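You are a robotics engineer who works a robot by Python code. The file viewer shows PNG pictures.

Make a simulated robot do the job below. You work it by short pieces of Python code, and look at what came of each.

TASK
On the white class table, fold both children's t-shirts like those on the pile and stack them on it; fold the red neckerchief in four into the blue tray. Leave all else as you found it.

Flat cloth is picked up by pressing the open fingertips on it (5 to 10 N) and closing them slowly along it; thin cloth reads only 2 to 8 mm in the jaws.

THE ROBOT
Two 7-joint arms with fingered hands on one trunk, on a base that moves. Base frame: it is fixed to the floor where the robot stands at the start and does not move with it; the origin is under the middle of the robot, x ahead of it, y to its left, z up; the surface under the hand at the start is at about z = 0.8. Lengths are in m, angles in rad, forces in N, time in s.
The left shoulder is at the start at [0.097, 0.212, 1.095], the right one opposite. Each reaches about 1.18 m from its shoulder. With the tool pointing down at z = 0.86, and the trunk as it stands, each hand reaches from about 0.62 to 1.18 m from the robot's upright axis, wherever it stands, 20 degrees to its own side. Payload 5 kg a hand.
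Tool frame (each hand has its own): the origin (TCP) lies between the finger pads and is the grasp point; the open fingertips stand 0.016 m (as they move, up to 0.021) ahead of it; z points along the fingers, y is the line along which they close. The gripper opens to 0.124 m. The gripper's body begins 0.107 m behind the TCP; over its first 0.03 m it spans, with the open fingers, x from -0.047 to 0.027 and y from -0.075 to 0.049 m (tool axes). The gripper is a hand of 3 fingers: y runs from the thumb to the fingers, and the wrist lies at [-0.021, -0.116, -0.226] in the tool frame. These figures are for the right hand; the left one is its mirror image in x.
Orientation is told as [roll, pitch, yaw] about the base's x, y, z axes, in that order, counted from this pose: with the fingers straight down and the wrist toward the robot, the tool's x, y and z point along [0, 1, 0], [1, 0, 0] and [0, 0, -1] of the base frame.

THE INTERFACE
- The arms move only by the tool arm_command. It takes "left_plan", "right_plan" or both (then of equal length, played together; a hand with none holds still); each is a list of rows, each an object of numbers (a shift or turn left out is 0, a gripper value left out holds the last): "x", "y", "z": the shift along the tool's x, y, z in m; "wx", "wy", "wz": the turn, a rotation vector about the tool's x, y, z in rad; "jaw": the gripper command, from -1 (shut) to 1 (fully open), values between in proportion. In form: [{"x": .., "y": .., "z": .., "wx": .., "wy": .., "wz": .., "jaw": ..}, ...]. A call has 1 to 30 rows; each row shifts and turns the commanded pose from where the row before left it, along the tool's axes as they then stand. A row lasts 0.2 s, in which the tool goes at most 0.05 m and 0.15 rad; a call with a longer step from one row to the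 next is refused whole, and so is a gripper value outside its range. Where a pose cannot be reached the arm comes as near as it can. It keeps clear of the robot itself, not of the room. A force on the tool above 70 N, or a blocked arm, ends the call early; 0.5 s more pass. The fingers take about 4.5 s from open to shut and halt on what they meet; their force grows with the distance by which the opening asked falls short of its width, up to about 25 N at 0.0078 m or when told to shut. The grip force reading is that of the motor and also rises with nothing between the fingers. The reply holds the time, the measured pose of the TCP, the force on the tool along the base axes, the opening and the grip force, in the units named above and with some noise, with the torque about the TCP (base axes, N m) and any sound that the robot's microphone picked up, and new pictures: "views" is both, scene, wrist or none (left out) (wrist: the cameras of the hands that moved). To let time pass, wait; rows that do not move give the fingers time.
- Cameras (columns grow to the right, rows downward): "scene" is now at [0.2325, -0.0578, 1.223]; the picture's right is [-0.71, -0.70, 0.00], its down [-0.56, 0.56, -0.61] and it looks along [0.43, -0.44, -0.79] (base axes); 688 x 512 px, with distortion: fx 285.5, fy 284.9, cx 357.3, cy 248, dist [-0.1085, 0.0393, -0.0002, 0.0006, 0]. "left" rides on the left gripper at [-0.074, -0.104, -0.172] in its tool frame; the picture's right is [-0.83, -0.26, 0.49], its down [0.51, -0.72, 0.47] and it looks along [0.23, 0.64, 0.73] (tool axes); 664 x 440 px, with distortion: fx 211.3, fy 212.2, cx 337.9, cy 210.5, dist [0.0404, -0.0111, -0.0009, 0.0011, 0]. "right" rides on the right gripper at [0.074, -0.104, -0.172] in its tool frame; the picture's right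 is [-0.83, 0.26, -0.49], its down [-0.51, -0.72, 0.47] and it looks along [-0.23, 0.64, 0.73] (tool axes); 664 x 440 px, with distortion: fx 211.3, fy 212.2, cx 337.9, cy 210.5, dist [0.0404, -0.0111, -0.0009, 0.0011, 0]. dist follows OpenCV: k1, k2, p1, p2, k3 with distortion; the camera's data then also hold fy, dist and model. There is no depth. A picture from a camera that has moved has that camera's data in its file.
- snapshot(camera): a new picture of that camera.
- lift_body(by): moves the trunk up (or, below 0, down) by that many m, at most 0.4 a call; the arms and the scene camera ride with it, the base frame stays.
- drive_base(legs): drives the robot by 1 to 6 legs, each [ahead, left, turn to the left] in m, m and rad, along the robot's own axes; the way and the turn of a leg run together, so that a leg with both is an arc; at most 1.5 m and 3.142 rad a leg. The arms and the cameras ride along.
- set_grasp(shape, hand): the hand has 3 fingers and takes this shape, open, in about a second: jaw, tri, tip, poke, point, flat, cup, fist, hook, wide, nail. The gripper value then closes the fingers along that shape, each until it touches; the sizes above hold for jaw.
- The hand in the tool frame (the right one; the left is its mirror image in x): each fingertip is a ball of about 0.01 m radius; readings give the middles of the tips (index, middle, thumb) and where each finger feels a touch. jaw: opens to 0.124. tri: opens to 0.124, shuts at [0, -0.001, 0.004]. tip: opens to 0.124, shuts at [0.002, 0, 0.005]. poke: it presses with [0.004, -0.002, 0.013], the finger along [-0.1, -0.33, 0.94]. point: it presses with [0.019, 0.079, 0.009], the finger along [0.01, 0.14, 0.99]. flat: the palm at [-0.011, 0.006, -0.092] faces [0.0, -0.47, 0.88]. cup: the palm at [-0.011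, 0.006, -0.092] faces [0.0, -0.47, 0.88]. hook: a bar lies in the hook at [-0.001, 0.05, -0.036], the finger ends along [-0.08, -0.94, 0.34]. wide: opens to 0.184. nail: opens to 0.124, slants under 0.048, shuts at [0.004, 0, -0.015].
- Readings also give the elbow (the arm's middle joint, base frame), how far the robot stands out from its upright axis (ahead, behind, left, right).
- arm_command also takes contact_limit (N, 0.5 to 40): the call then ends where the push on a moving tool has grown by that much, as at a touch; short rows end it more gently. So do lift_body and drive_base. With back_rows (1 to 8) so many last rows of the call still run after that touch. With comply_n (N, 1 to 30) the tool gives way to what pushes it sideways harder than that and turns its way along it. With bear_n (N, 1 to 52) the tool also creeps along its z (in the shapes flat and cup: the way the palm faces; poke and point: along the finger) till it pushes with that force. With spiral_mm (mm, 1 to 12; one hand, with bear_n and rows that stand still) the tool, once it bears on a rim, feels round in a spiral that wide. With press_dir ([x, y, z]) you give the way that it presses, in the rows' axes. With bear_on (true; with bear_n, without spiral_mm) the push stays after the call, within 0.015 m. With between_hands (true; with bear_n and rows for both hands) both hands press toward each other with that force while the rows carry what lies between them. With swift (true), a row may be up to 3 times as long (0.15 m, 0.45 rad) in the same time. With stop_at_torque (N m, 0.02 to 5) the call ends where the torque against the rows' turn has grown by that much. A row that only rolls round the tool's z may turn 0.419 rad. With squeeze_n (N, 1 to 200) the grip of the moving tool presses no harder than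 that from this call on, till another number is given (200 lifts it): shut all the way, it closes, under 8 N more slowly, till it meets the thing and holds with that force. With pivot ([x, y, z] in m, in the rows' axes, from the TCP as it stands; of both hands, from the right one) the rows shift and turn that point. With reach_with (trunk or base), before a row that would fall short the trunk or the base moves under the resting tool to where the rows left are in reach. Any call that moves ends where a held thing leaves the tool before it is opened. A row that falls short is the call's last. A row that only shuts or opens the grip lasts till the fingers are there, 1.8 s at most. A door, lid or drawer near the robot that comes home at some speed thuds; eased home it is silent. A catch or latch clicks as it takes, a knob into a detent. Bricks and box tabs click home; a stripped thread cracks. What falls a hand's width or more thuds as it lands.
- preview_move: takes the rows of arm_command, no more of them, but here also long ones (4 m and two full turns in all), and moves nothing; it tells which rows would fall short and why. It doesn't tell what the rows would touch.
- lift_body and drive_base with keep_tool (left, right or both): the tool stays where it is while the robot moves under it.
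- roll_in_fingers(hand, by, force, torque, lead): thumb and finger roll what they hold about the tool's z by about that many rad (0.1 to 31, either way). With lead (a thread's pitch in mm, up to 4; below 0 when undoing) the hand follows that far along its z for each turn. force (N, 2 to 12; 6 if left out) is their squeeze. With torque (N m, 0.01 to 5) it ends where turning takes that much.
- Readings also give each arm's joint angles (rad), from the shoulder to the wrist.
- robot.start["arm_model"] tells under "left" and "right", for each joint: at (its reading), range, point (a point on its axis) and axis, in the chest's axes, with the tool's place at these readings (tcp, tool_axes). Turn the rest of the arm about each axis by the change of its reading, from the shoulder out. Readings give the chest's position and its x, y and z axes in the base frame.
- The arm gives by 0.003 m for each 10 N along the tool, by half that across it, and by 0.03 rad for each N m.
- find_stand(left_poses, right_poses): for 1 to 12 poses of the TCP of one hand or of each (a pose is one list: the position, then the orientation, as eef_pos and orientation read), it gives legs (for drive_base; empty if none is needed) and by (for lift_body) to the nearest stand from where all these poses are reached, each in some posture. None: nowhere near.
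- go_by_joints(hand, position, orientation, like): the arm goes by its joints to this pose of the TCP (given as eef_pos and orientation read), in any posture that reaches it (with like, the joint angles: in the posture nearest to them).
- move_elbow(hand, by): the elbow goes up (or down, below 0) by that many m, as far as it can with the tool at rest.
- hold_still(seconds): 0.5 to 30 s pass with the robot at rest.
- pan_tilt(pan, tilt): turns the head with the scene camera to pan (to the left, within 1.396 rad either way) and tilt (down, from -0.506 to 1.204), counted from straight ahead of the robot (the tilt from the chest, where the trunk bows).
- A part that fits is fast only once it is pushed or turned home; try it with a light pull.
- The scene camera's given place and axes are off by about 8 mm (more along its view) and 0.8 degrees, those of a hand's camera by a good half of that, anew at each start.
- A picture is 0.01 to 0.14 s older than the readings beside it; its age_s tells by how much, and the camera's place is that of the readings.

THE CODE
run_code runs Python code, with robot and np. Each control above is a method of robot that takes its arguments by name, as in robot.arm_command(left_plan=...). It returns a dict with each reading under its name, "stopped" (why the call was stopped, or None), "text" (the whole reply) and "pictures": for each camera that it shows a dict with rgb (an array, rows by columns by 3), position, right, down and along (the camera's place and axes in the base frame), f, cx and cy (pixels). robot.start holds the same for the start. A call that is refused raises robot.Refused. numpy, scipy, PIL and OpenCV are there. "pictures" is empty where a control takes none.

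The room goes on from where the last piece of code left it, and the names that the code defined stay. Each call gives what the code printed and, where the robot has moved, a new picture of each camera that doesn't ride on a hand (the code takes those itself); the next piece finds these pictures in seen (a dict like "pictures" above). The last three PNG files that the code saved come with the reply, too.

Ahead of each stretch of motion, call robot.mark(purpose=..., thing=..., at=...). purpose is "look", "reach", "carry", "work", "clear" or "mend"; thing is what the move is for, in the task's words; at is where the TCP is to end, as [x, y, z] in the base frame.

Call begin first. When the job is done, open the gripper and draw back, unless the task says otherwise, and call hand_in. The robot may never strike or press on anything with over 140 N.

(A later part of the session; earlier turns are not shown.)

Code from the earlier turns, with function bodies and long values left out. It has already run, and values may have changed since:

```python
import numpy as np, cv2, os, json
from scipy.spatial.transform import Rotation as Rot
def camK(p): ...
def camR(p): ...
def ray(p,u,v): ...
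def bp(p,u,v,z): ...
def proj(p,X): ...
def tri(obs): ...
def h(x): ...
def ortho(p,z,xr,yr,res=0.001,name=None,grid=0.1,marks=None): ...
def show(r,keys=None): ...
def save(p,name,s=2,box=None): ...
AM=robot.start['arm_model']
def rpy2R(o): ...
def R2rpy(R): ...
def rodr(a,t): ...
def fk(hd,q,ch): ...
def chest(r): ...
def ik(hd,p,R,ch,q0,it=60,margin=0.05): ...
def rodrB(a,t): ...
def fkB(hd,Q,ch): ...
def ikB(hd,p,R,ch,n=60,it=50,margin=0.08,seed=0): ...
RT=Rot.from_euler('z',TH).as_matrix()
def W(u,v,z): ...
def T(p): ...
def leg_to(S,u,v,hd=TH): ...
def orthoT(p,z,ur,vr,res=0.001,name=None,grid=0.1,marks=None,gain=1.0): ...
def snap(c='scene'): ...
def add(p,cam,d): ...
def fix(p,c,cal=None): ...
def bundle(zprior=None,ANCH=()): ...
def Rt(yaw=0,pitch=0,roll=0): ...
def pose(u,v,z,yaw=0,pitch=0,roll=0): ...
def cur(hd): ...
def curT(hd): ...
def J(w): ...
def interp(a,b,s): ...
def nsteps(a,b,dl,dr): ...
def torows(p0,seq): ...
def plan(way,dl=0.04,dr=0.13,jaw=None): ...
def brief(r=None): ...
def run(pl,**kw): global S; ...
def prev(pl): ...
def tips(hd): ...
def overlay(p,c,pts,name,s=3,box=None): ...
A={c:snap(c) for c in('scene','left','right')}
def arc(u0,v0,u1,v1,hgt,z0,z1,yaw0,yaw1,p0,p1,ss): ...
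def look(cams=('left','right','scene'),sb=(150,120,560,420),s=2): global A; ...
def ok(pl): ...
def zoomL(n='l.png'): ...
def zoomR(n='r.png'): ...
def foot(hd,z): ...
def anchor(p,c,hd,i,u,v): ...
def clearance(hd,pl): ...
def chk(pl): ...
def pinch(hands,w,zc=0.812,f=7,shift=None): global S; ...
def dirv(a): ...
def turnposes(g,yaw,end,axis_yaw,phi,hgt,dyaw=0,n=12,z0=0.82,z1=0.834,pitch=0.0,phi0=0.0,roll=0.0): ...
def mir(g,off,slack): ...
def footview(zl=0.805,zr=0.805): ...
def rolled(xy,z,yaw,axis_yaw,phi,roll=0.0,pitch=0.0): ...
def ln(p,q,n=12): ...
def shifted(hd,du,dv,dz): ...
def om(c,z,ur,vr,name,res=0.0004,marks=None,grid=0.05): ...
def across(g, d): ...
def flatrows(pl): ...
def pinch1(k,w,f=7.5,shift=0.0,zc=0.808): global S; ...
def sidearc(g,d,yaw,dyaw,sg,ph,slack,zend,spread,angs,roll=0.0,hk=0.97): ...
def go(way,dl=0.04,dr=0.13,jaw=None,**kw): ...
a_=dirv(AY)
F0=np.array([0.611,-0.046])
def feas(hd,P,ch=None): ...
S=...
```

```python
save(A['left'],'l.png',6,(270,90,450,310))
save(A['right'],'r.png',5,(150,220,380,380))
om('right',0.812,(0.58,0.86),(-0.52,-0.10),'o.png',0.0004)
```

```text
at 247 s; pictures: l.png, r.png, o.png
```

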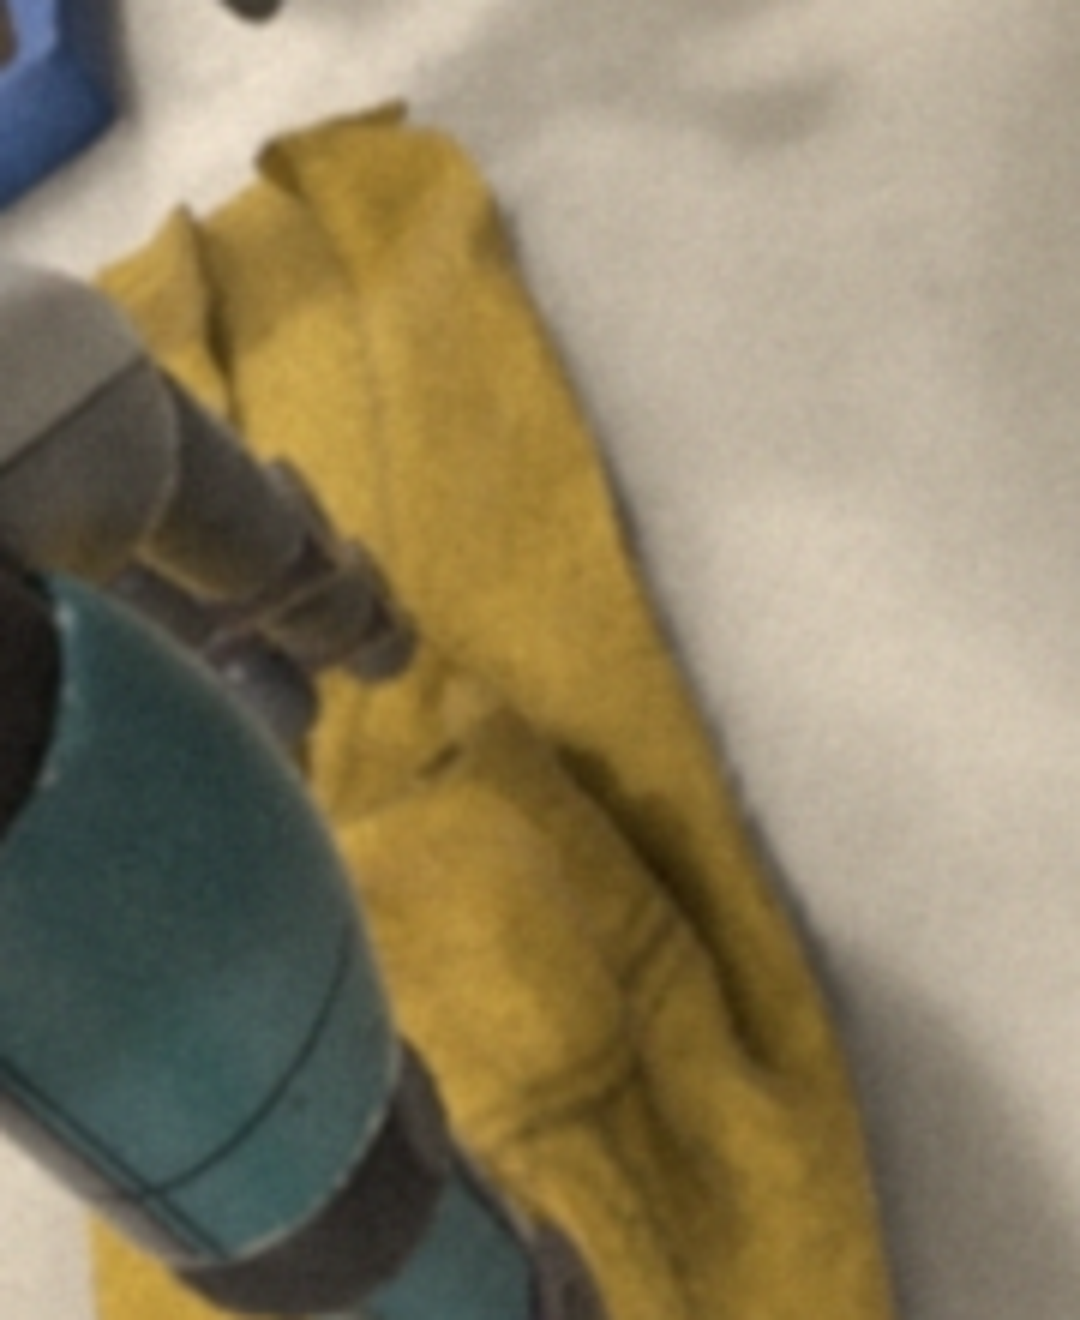

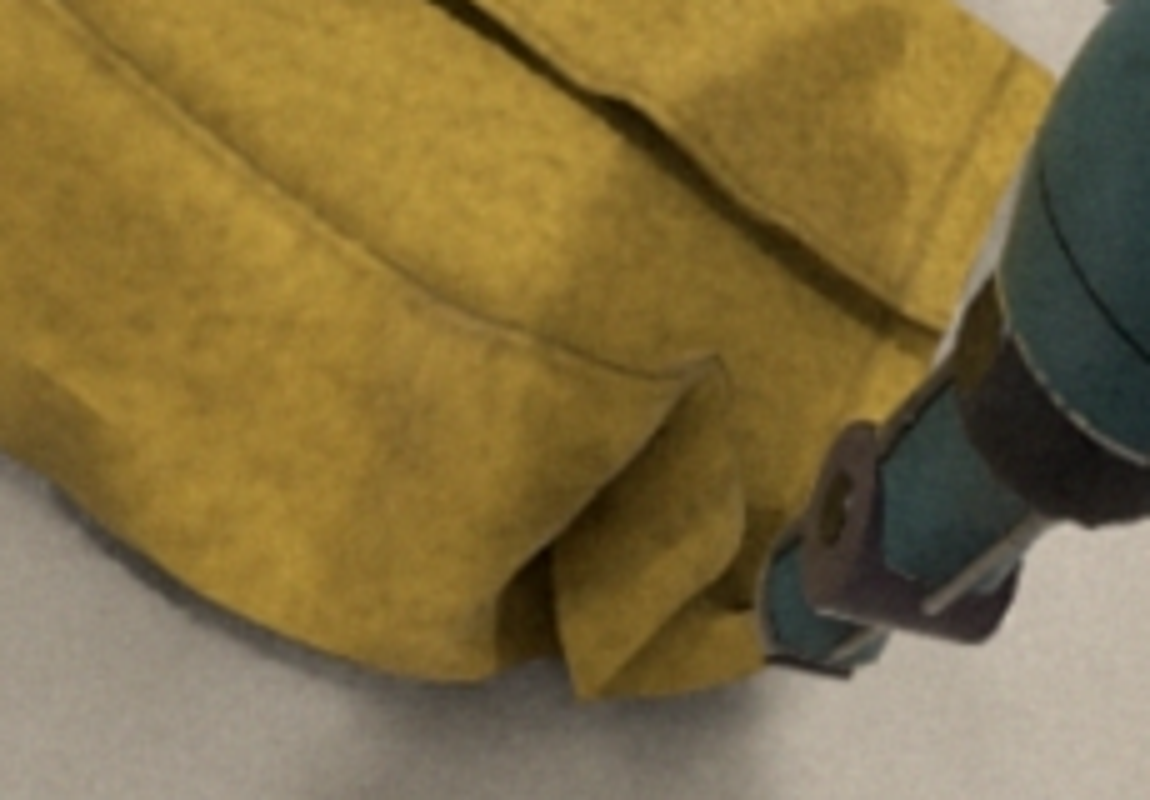

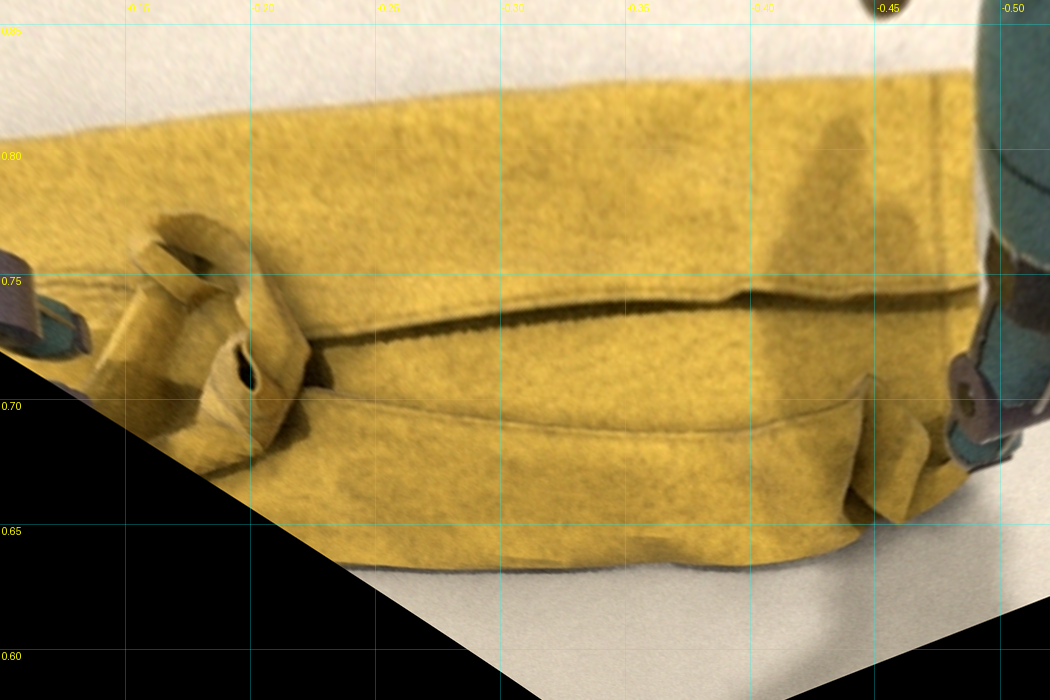

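```python
robot.mark(purpose='work',thing='yellow t-shirt',at=[float(x) for x in W(0.745,-0.5,0.834)])
S=robot.set_grasp(shape='jaw',hand='right')
go({'left':[pose(0.668,-0.122,0.845,-1.45,0.012,0)],'right':[pose(0.75,-0.412,0.85,0.1,-0.12,0)]},dl=0.02)
run(plan({'left':[pose(0.668,-0.122,0.812,-1.45,0.012,0)]},dl=0.005),contact_limit=3)
go({'right':[pose(0.75,-0.412,0.834,0.1,-0.12,0),pose(0.755,-0.50,0.833,0.1,-0.12,0),pose(0.755,-0.50,0.86,0.1,-0.06,0),pose(0.75,-0.455,0.868,0.1,0.012,0)]},dl=[0.01,0.01,0.02,0.025])
look(['left','right'])
om('right',0.81,(0.58,0.86),(-0.52,-0.10),'o.png',0.0004,marks=[t[:2] for t in tips('right')])
```

```text
reach True {'left': (0.123, 'palm', 'table', 2), 'right': (0.121, 'fore', 'pile', 2)}
t 249.1 stopped None
  left [ 0.668  -0.1216  0.8451 -1.452   0.012  -0.002 ] F [0.6, -0.2, -0.4] w 0.1239 g 0.0 elb [0.33 0.27 1.12]
  right [ 0.7496 -0.4117  0.8495  0.101  -0.122   0.003 ] F [0.0, 0.1, 0.5] w 0.1159 g 0.0 elb [ 0.38 -0.83  1.09]
t 251.2 stopped stopped in row 7 (left hand): the force on the tool changed by as much as was asked; the commanded pose now lies on the row's line, as far along as the tool got
  left [ 0.6689 -0.1224  0.8217 -1.453   0.007  -0.002 ] F [-0.1, 0.4, 1.5] w 0.1239 g 0.1 elb [0.33 0.26 1.11]
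  right [ 0.7496 -0.4117  0.8495  0.102  -0.122   0.004 ] F [0.2, 0.2, 0.4] w 0.1159 g 0.1 elb [ 0.38 -0.83  1.09]
reach True {'right': (0.084, 'palm', 'tray', 10)}
t 255.8 stopped None
  left [ 0.6689 -0.1227  0.8223 -1.451   0.008  -0.002 ] F [0.1, -1.2, 1.8] w 0.1208 g 0.1 elb [0.33 0.26 1.1 ]
  right [ 0.7512 -0.4553  0.867   0.101   0.01    0.002 ] F [0.1, -0.2, 0.2] w 0.1159 g 0.0 elb [ 0.38 -0.85  1.12]
at 256 s; pictures: scene, l.png, r.png, o.png
```

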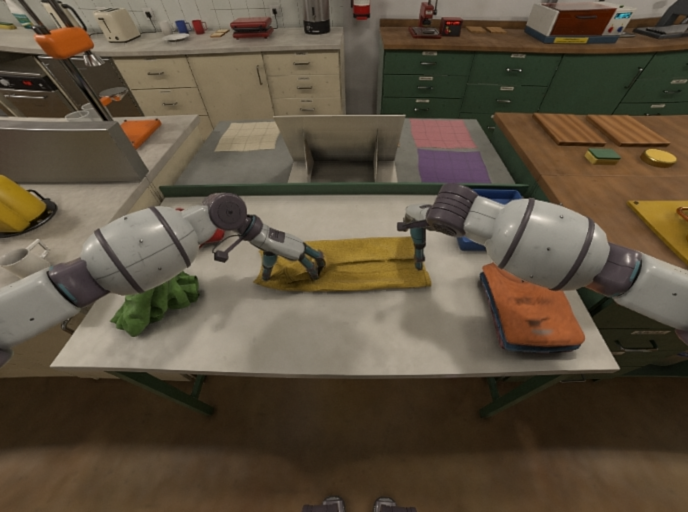

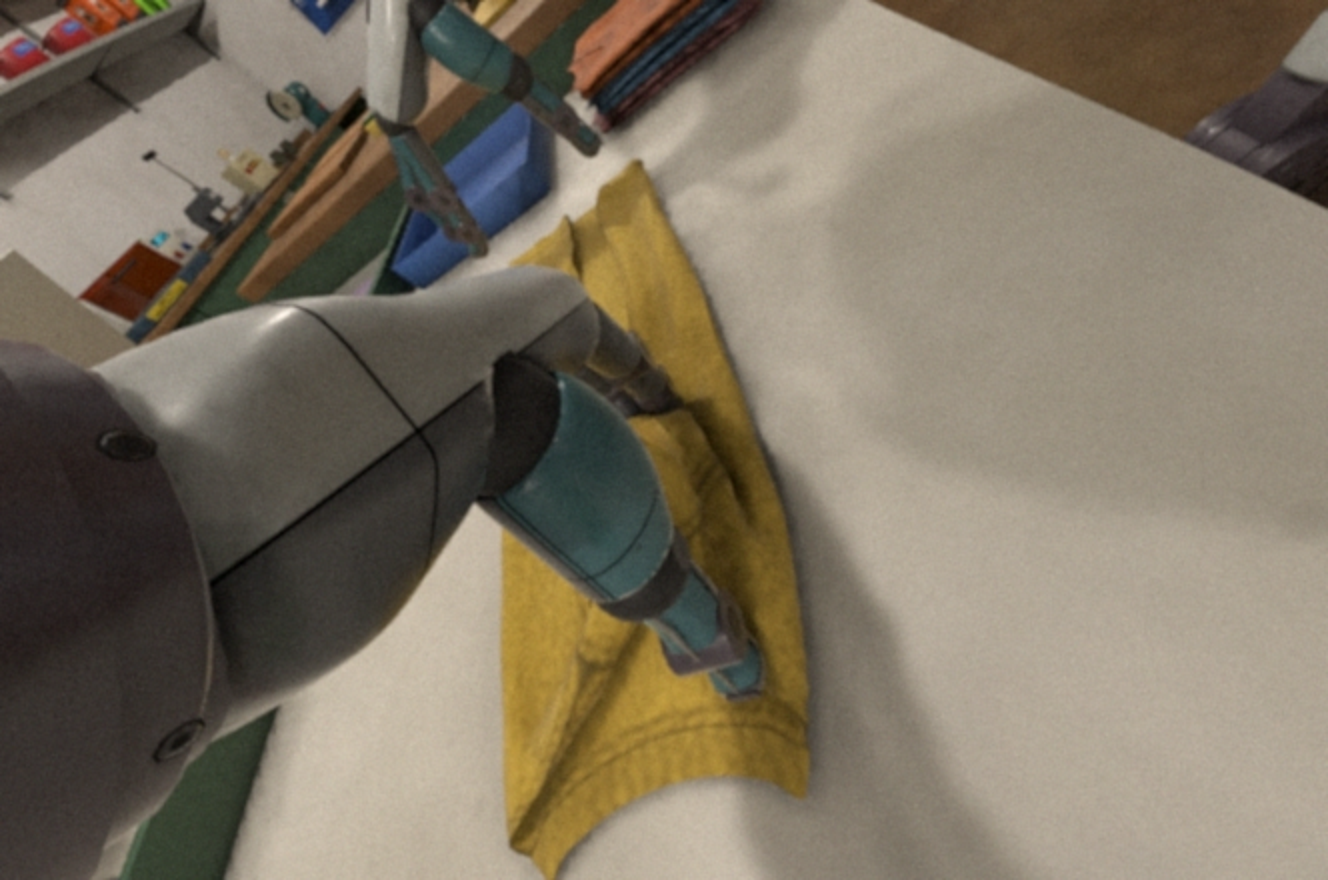

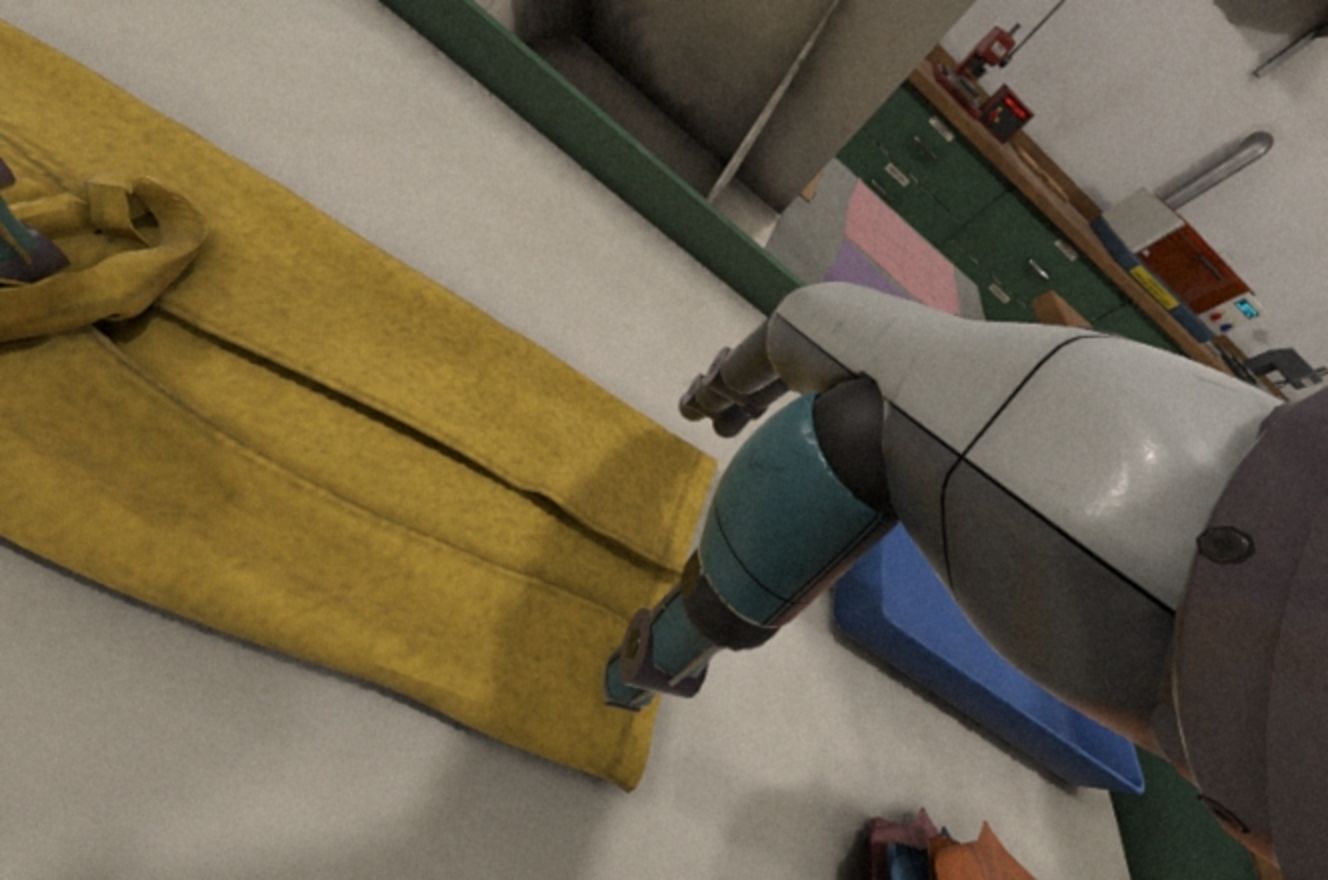

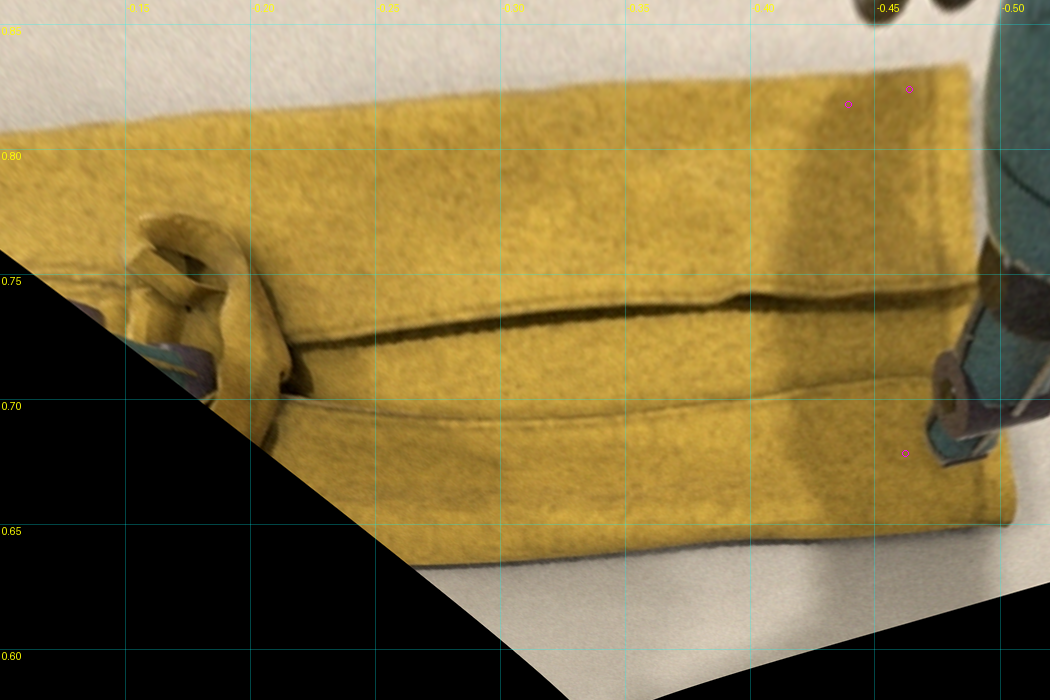

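```python
def rigid(hd,c0,c1,ang,n,P=None):
    p,R=P or cur(hd); q=T(p); out=[]
    for s in np.linspace(0,1,n+1)[1:]:
        a=ang*s; M=np.array([[np.cos(a),-np.sin(a)],[np.sin(a),np.cos(a)]])
        xy=np.array(c0)+(np.array(c1)-np.array(c0))*s+M@(q[:2]-np.array(c0))
        out.append((W(*xy,q[2]),Rot.from_rotvec([0,0,a]).as_matrix()@R))
    return out
PR=pose(0.743,-0.455,0.823,0.05,0.012,0)
c0=(0.722,-0.25); c1=(0.735,-0.275); ang=1.3
l_=rigid('left',c0,c1,ang,22); r_=rigid('right',c0,c1,ang,22,PR)
print(T(l_[-1][0]),T(r_[-1][0]))
pl=plan({'left':[cur('left')]+l_,'right':[PR]+r_},dl=0.05); print(chk(pl))
for p,q in list(zip(l_,r_))[::3]: print(feas('left',p),feas('right',q))
```

```text
[ 0.59810884 -0.29206306  0.8223    ] [ 0.9381469  -0.30960254  0.823     ]
reach True {'left': (0.1, 'palm', 'table', 0), 'right': (0.08, 'palm', 'rail', 22)}
True
(0.74, array([0.32, 0.26, 1.1 ])) (0.67, array([ 0.34, -0.8 ,  1.02]))
(0.63, array([0.34, 0.29, 1.18])) (0.79, array([ 0.36, -0.79,  1.02]))
(0.53, array([0.31, 0.28, 1.13])) (0.93, array([ 0.38, -0.77,  1.03]))
(0.45, array([0.33, 0.28, 1.14])) (0.98, array([ 0.42, -0.76,  1.05]))
(0.39, array([0.33, 0.27, 1.12])) (0.94, array([ 0.46, -0.74,  1.1 ]))
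(0.36, array([0.44, 0.23, 1.25])) (0.85, array([ 0.48, -0.7 ,  1.1 ]))
(0.35, array([0.38, 0.22, 1.09])) (0.76, array([ 0.54, -0.66,  1.2 ]))
(0.37, array([0.26, 0.1 , 0.92])) (0.63, array([ 0.55, -0.59,  1.19]))
at 258 s; pictures: scene
```

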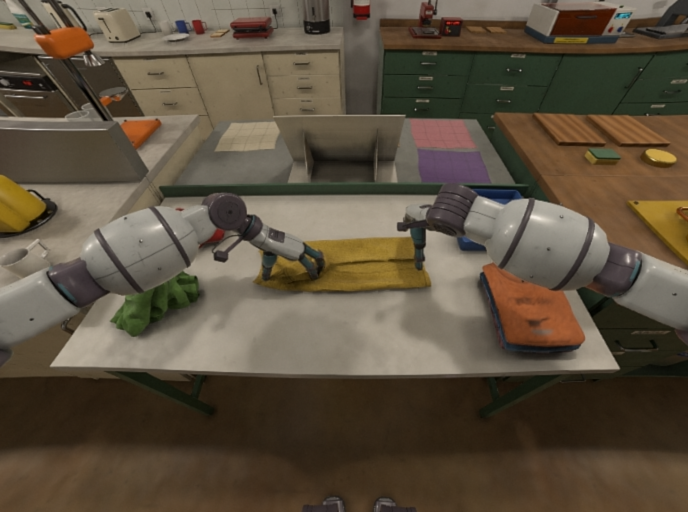

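```python
robot.mark(purpose='work',thing='yellow t-shirt',at=[float(x) for x in r_[-1][0]])
go({'right':[pose(0.743,-0.455,0.835,0.05,0.012,0)]},dl=0.02)
run(plan({'right':[pose(0.743,-0.455,0.812,0.05,0.012,0)]},dl=0.005),contact_limit=3)
l_=rigid('left',c0,c1,ang,26); r_=rigid('right',c0,c1,ang,26)
pl=flatrows(plan({'left':[cur('left')]*2+l_[:10],'right':[cur('right')]*2+r_[:10]},dl=0.05))
run(pl,bear_n=3.5)
look([])
om('scene',0.808,(0.42,1.02),(-0.6,0.06),'o.png',0.0006,marks=[t[:2] for t in tips('left')]+[t[:2] for t in tips('right')])
```

```text
reach True {'right': (0.113, 'palm', 'table', 1)}
t 259.7 stopped None
  left [ 0.6684 -0.1224  0.8226 -1.451   0.008  -0.002 ] F [0.5, 0.4, 2.2] w 0.1167 g 0.1 elb [0.33 0.26 1.11]
  right [ 0.7434 -0.4546  0.8357  0.048   0.009  -0.    ] F [0.1, -0.1, 0.4] w 0.1159 g 0.1 elb [ 0.38 -0.84  1.1 ]
t 261.4 stopped stopped in row 5 (right hand): the force on the tool changed by as much as was asked; the commanded pose now lies on the row's line, as far along as the tool got
  left [ 0.6682 -0.1225  0.823  -1.452   0.005  -0.002 ] F [0.4, 0.2, 1.0] w 0.1163 g 0.1 elb [0.33 0.26 1.11]
  right [ 0.7433 -0.4545  0.8224  0.048   0.007  -0.002 ] F [-0.1, -0.2, 1.2] w 0.1144 g 0.0 elb [ 0.37 -0.84  1.1 ]
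t 264.4 stopped None
  left [ 0.6191 -0.1734  0.8213 -0.95   -0.004  -0.003 ] F [0.6, 0.4, 2.6] w 0.1167 g 0.1 elb [0.29 0.27 1.09]
  right [ 0.8433 -0.4289  0.8232  0.551   0.009  -0.002 ] F [-0.7, 0.2, 3.2] w 0.1144 g 0.1 elb [ 0.43 -0.8   1.12]
at 265 s; pictures: scene, o.png
```

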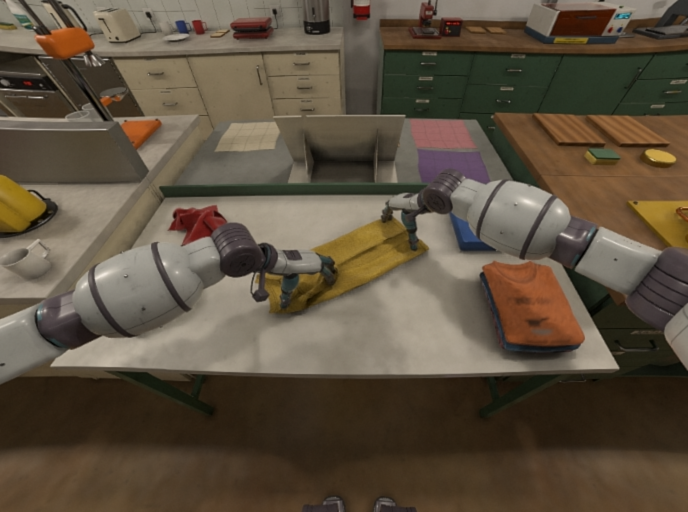

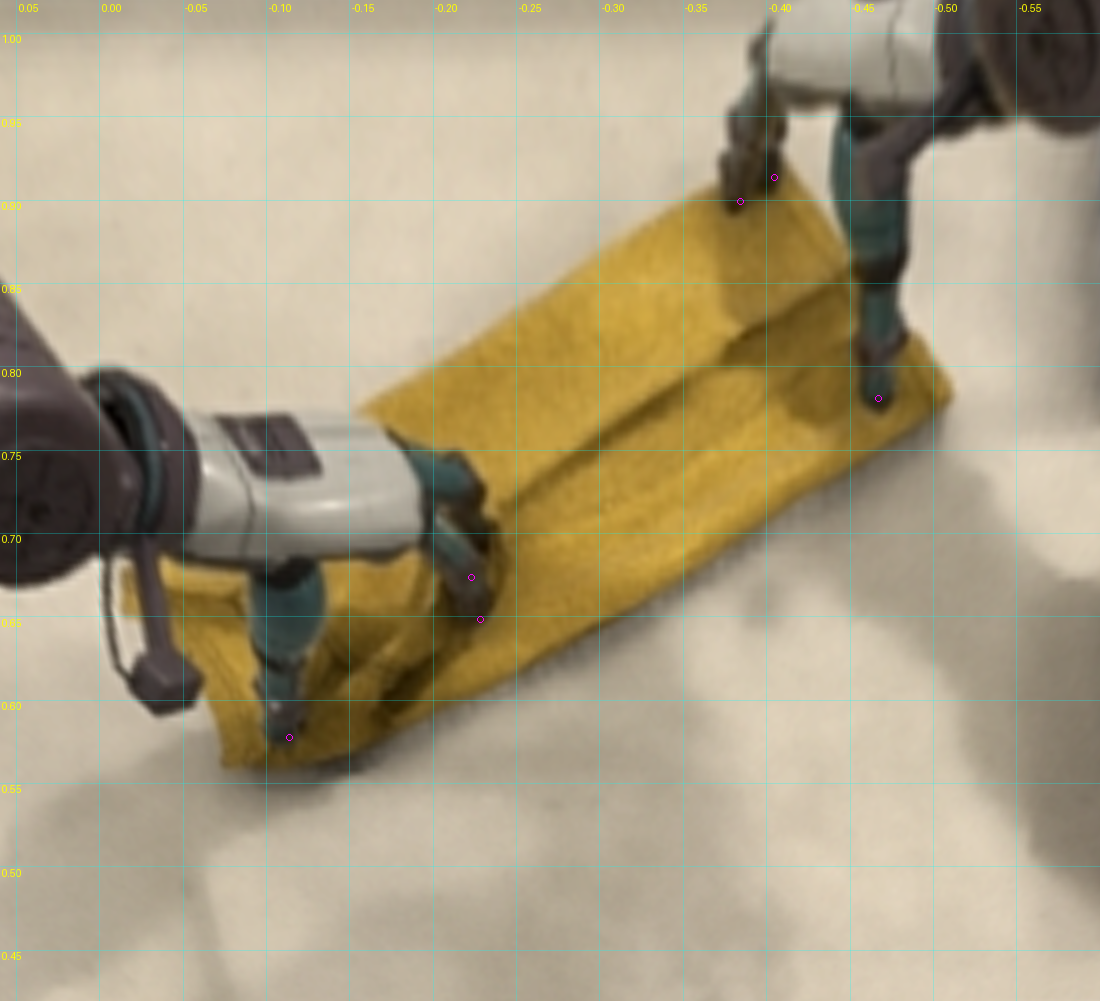

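```python
zl=cur('left')[0][2]; zr=cur('right')[0][2]
l2=[(np.r_[p[:2],zl],R) for p,R in l_[10:]]; r2=[(np.r_[p[:2],zr],R) for p,R in r_[10:]]
pl=flatrows(plan({'left':l2,'right':r2},dl=0.05)); run(pl,bear_n=3.5)
assert not S['stopped']
robot.mark(purpose='reach',thing='yellow t-shirt',at=[float(x) for x in W(0.53,-0.17,0.82)])
go({'left':[shifted('left',0,0,0.045),pose(0.55,-0.19,0.89,-1.1,0,0),pose(0.525,-0.15,0.885,-1.6,0.012,0.1)],
    'right':[shifted('right',0,0,0.045),pose(0.72,-0.36,0.90,1.35,0,0),pose(0.515,-0.30,0.885,1.36,0.012,-0.1)]},dl=[0.025,0.045,0.045],dr=0.14,jaw={'left':[None,J(0.036),J(0.036)],'right':[None,J(0.036),J(0.036)]})
look(['left','right'])
om('scene',0.808,(0.42,1.02),(-0.55,0.0),'o.png',0.0006,marks=[t[:2] for t in tips('left')]+[t[:2] for t in tips('right')])
```

```text
t 271.0 stopped None
  left [ 0.597  -0.2926  0.8211 -0.154  -0.002   0.009 ] F [1.1, 0.9, 4.4] w 0.117 g 0.0 elb [0.3  0.13 0.95]
  right [ 0.9381 -0.3086  0.8219  1.343   0.      0.    ] F [-0.4, -0.6, 3.4] w 0.1144 g 0.1 elb [ 0.53 -0.59  1.13]
reach True {'left': (0.106, 'elbow', 'table', 1), 'right': (0.096, 'palm', 'rail', 0)}
t 274.8 stopped None
  left [ 0.5266 -0.1504  0.8839 -1.601   0.012   0.087 ] F [0.1, -0.3, 0.0] w 0.0357 g 0.1 elb [0.26 0.31 1.13]
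  right [ 0.5146 -0.3011  0.8857  1.361   0.016  -0.096 ] F [0.2, 0.1, 0.2] w 0.0361 g 0.1 elb [ 0.38 -0.84  1.1 ]
at 275 s; pictures: scene, l.png, r.png, o.png
```

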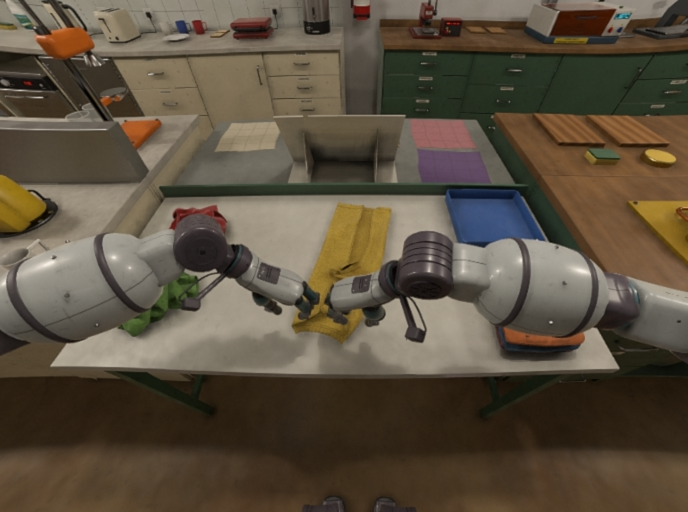

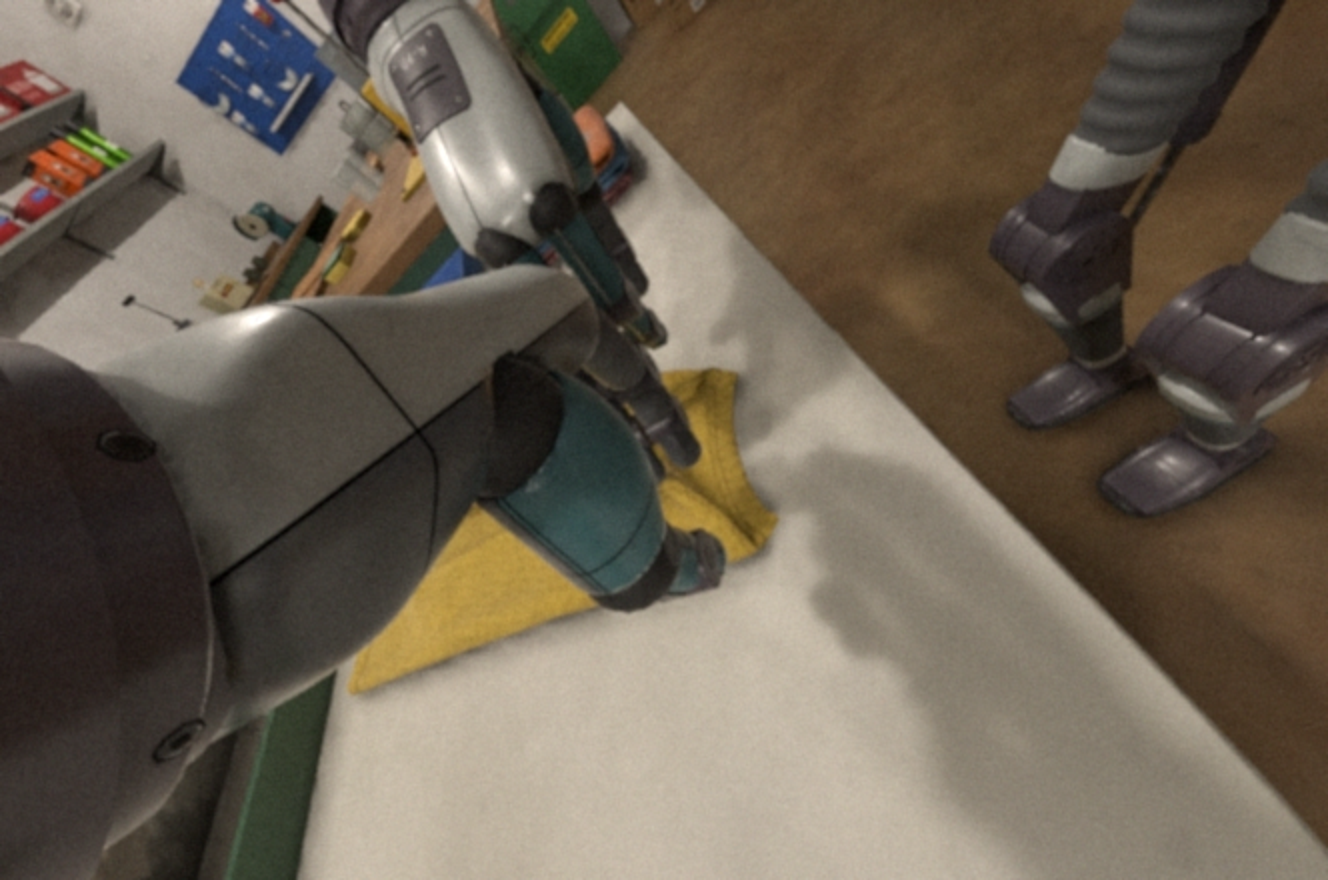

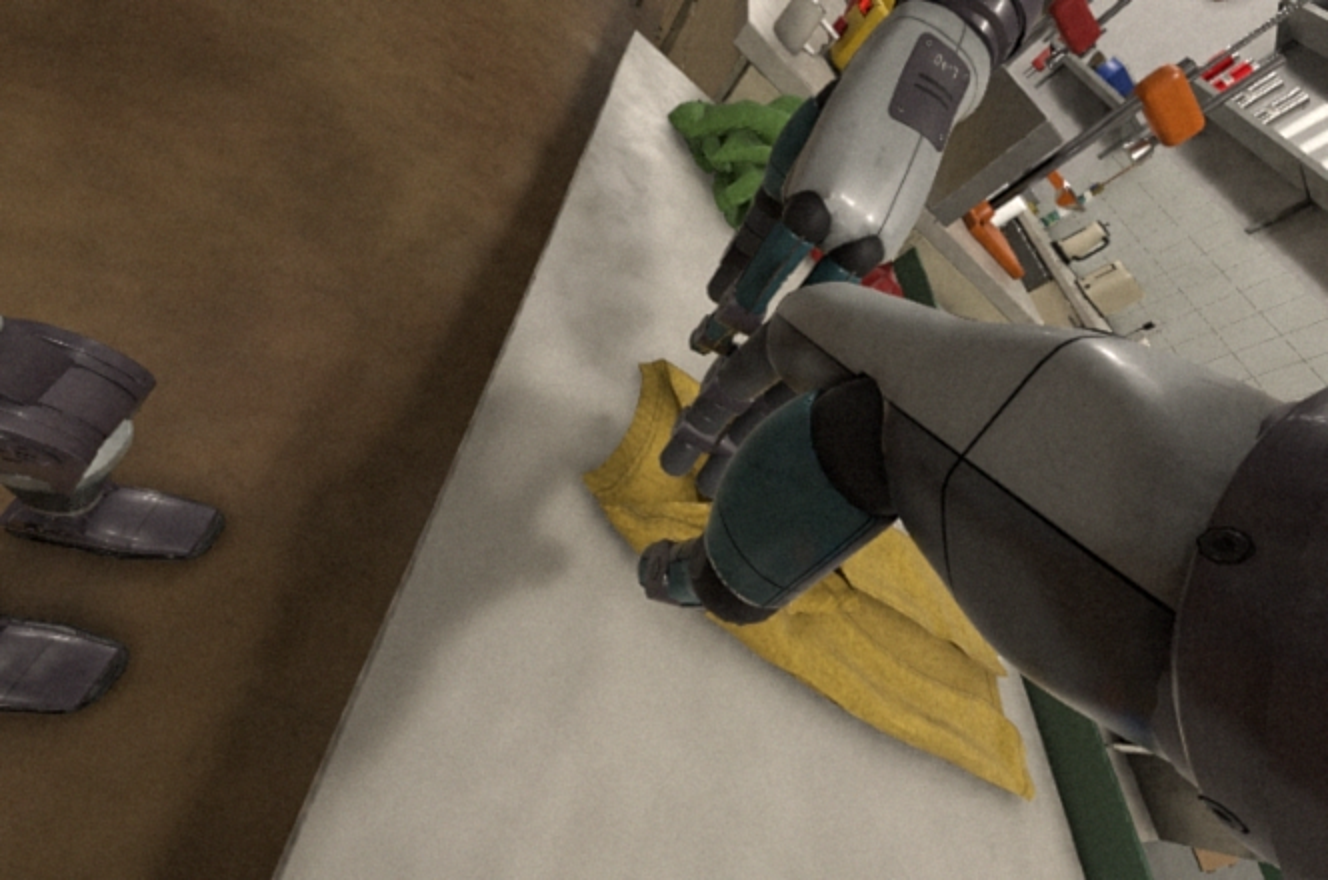

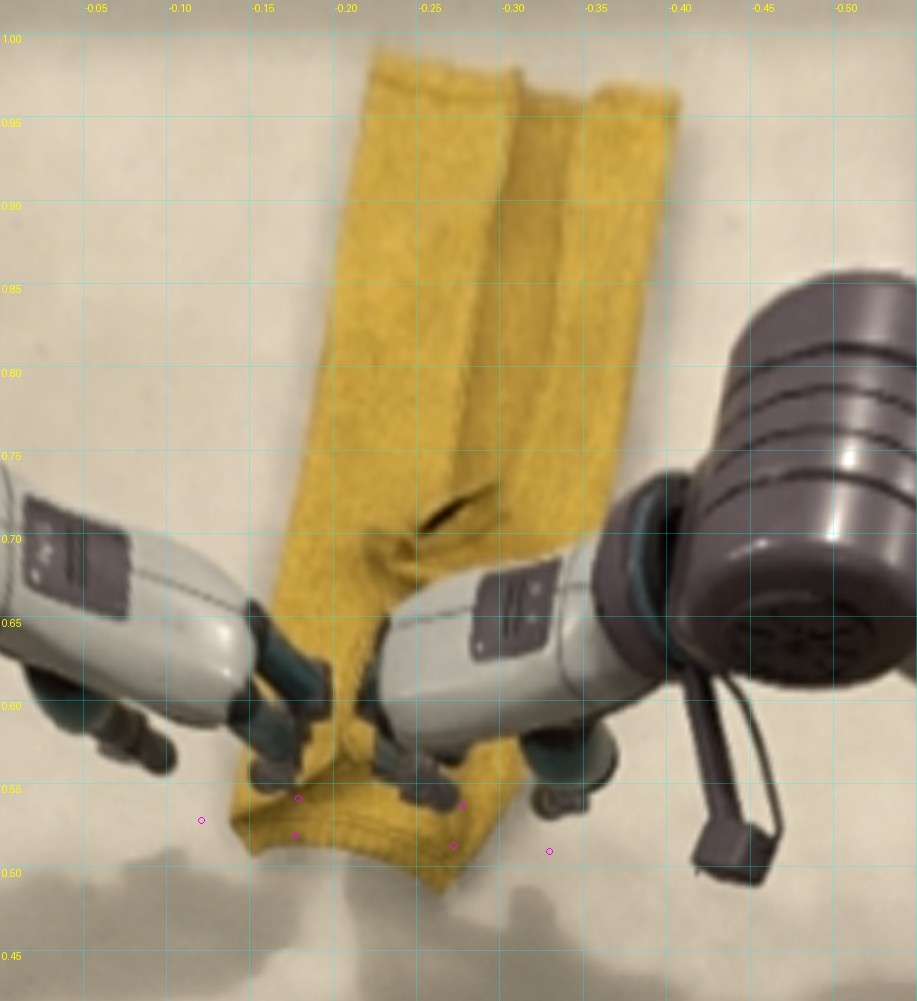

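```python
mk=[t[:2] for t in tips('left')]+[t[:2] for t in tips('right')]
om('left',0.807,(0.45,0.66),(-0.38,-0.08),'o1.png',0.0003,marks=mk,grid=0.02)
om('right',0.807,(0.45,0.66),(-0.38,-0.08),'o2.png',0.0003,marks=mk,grid=0.02)
save(A['scene'],'a.png',7,(250,250,420,360))
print(tips('left'),tips('right'))
```

```text
[[ 0.519  -0.177   0.8776]
 [ 0.5412 -0.1793  0.8789]
 [ 0.5277 -0.1209  0.8804]] [[ 0.513  -0.272   0.8799]
 [ 0.5366 -0.2775  0.8825]
 [ 0.5089 -0.3296  0.8824]]
at 275 s; pictures: o1.png, o2.png, a.png
```

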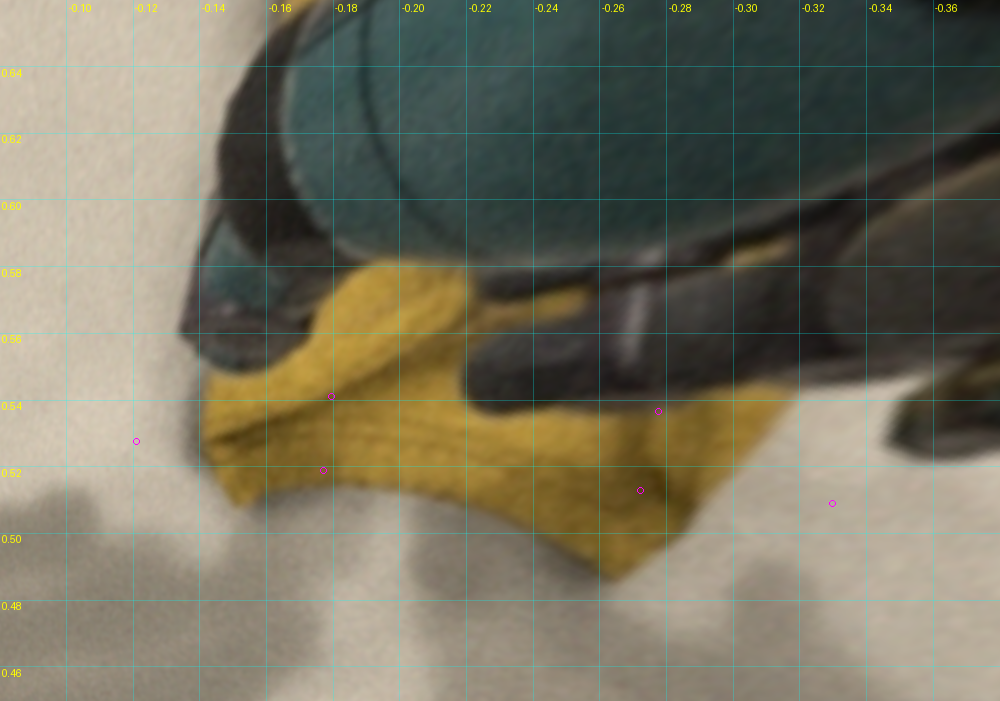

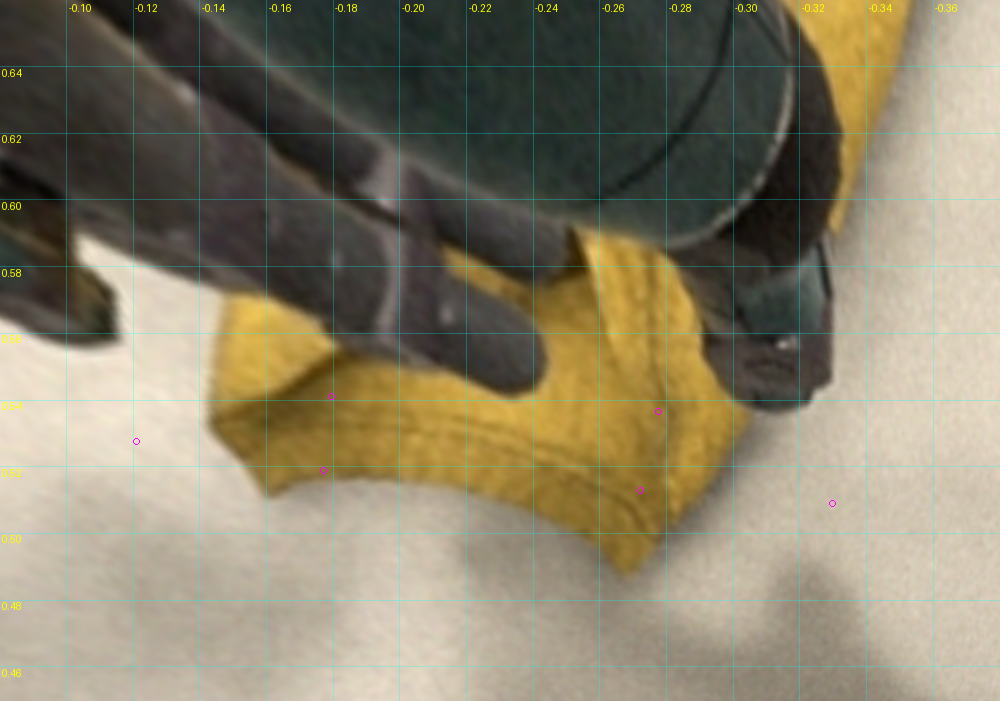

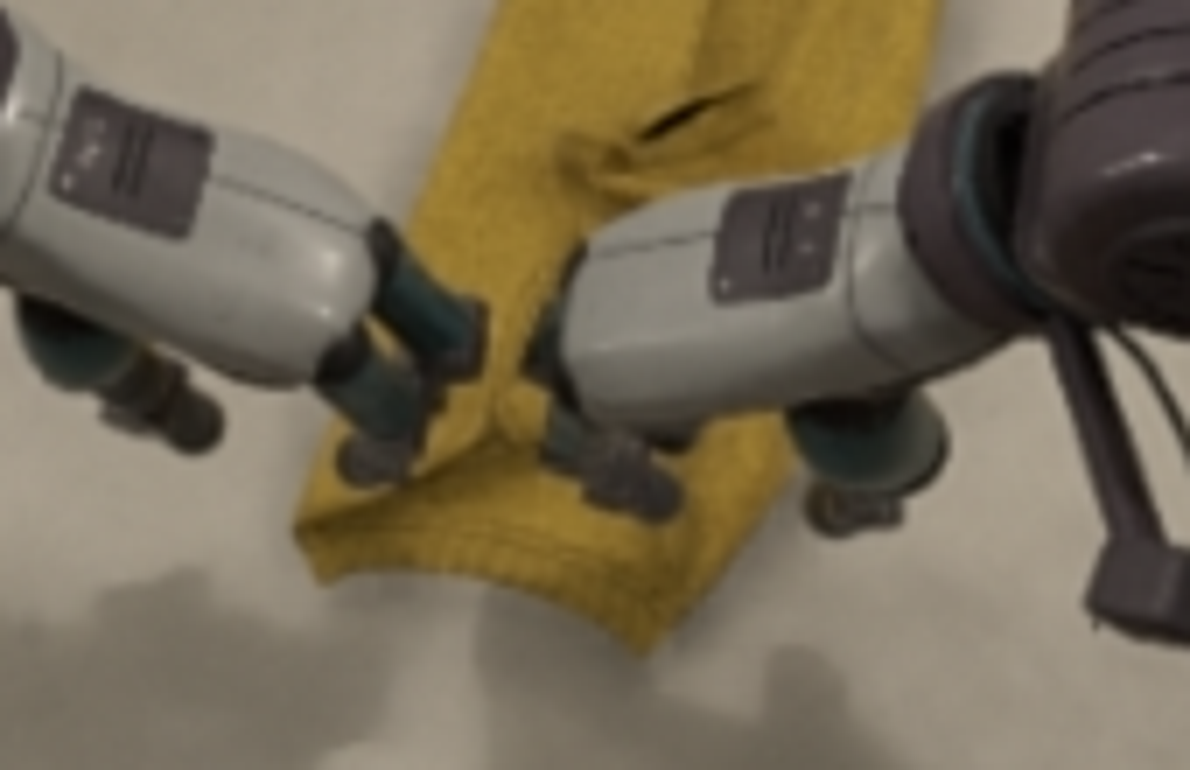

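```python
al=-0.18; d_=dirv(al); n_=dirv(al+np.pi/2)
def side(hd,xy,z,phi=0.0,al=-0.18,ps=0.25,ro=0.12,pit=-0.008):
    sg=1 if hd=='left' else -1
    R=Rt(al-sg*ps,pit,-sg*ro)
    return (W(xy[0],xy[1],z),Rot.from_rotvec(RT@np.array([*dirv(al+np.pi/2),0])*phi).as_matrix()@R)
gl=np.array([0.558,-0.162]); gr=np.array([0.541,-0.284])
for hd,g in (('left',gl),('right',gr)):
    P=side(hd,g,0.82); print(hd,'wrist',T(P[0]+P[1]@np.array([(0.021 if hd=='left' else -0.021),-0.116,-0.226])).round(3),'cam',T(P[0]+P[1]@np.array([(-0.074 if hd=='left' else 0.074),-0.104,-0.172])).round(3),feas(hd,P))
    for ds in (0.2,0.3,0.38):
        print('  ',ds,[(ph,(feas(hd,side(hd,g+ds*d_,0.845,ph)) or [None])[0]) for ph in (0,0.3,0.5,0.7,0.9)])
    for ds,z in ((0.03,0.92),(0.1,1.0),(0.19,1.02)):
        print('  up',ds,z,[(ph,(feas(hd,side(hd,g+ds*d_,z,ph)) or [None])[0]) for ph in (-0.3,0,0.3,0.5)])
```

```text
left wrist [ 0.471 -0.069  1.041] cam [ 0.44  -0.166  0.999] (0.29, array([0.21, 0.29, 1.06]))
   0.2 [(0, 0.71), (0.3, 0.87), (0.5, 0.9), (0.7, 0.81), (0.9, 0.58)]
   0.3 [(0, 0.82), (0.3, 0.84), (0.5, 0.67), (0.7, 0.63), (0.9, 0.25)]
   0.38 [(0, 0.74), (0.3, 0.7), (0.5, 0.55), (0.7, None), (0.9, None)]
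  up 0.03 0.92 [(-0.3, 0.14), (0, 0.22), (0.3, 0.37), (0.5, 0.48)]
  up 0.1 1.0 [(-0.3, 0.21), (0, 0.33), (0.3, 0.49), (0.5, 0.63)]
  up 0.19 1.02 [(-0.3, 0.41), (0, 0.55), (0.3, 0.74), (0.5, 0.75)]
right wrist [ 0.427 -0.34   1.041] cam [ 0.432 -0.239  0.999] (0.28, array([ 0.28, -0.74,  0.94]))
   0.2 [(0, 0.65), (0.3, 0.8), (0.5, 0.89), (0.7, 0.81), (0.9, 0.75)]
   0.3 [(0, 0.9), (0.3, 0.87), (0.5, 0.78), (0.7, 0.78), (0.9, 0.67)]
   0.38 [(0, 0.82), (0.3, 0.73), (0.5, 0.71), (0.7, 0.49), (0.9, None)]
  up 0.03 0.92 [(-0.3, 0.15), (0, 0.21), (0.3, 0.33), (0.5, 0.43)]
  up 0.1 1.0 [(-0.3, 0.19), (0, 0.29), (0.3, 0.43), (0.5, 0.55)]
  up 0.19 1.02 [(-0.3, 0.36), (0, 0.48), (0.3, 0.65), (0.5, 0.75)]
at 275 s; pictures: none, as the robot has not moved
```

```python
robot.mark(purpose='reach',thing='yellow t-shirt',at=[float(x) for x in W(*gl,0.82)])
go({'left':[pose(0.545,-0.15,0.875,-1.0,0,-0.05),side('left',gl,0.845)],'right':[pose(0.53,-0.305,0.875,0.7,0,0.05),side('right',gr,0.847)]},dl=0.03,dr=0.14)
look([])
mk=[t[:2] for t in tips('left')]+[t[:2] for t in tips('right')]
om('left',0.807,(0.45,0.66),(-0.38,-0.08),'o1.png',0.0003,marks=mk,grid=0.02)
om('right',0.807,(0.45,0.66),(-0.38,-0.08),'o2.png',0.0003,marks=mk,grid=0.02)
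print(tips('left'),tips('right'))
```

```text
reach True {'left': (0.122, 'palm', 'table', 9), 'right': (0.092, 'elbow', 'pile', 9)}
t 278.0 stopped None
  left [ 0.5577 -0.162   0.8444 -0.43   -0.01   -0.119 ] F [0.2, 0.1, 0.1] w 0.0357 g 0.0 elb [0.21 0.29 1.07]
  right [ 0.541  -0.2846  0.8465  0.076  -0.005   0.117 ] F [0.0, 0.2, 0.5] w 0.0361 g 0.0 elb [ 0.32 -0.76  0.97]
[[ 0.5789 -0.1804  0.8402]
 [ 0.5896 -0.161   0.8369]
 [ 0.5307 -0.1502  0.8402]] [[ 0.5686 -0.2738  0.843 ]
 [ 0.5699 -0.2981  0.8405]
 [ 0.5121 -0.2863  0.8426]]
at 278 s; pictures: scene, o1.png, o2.png
```

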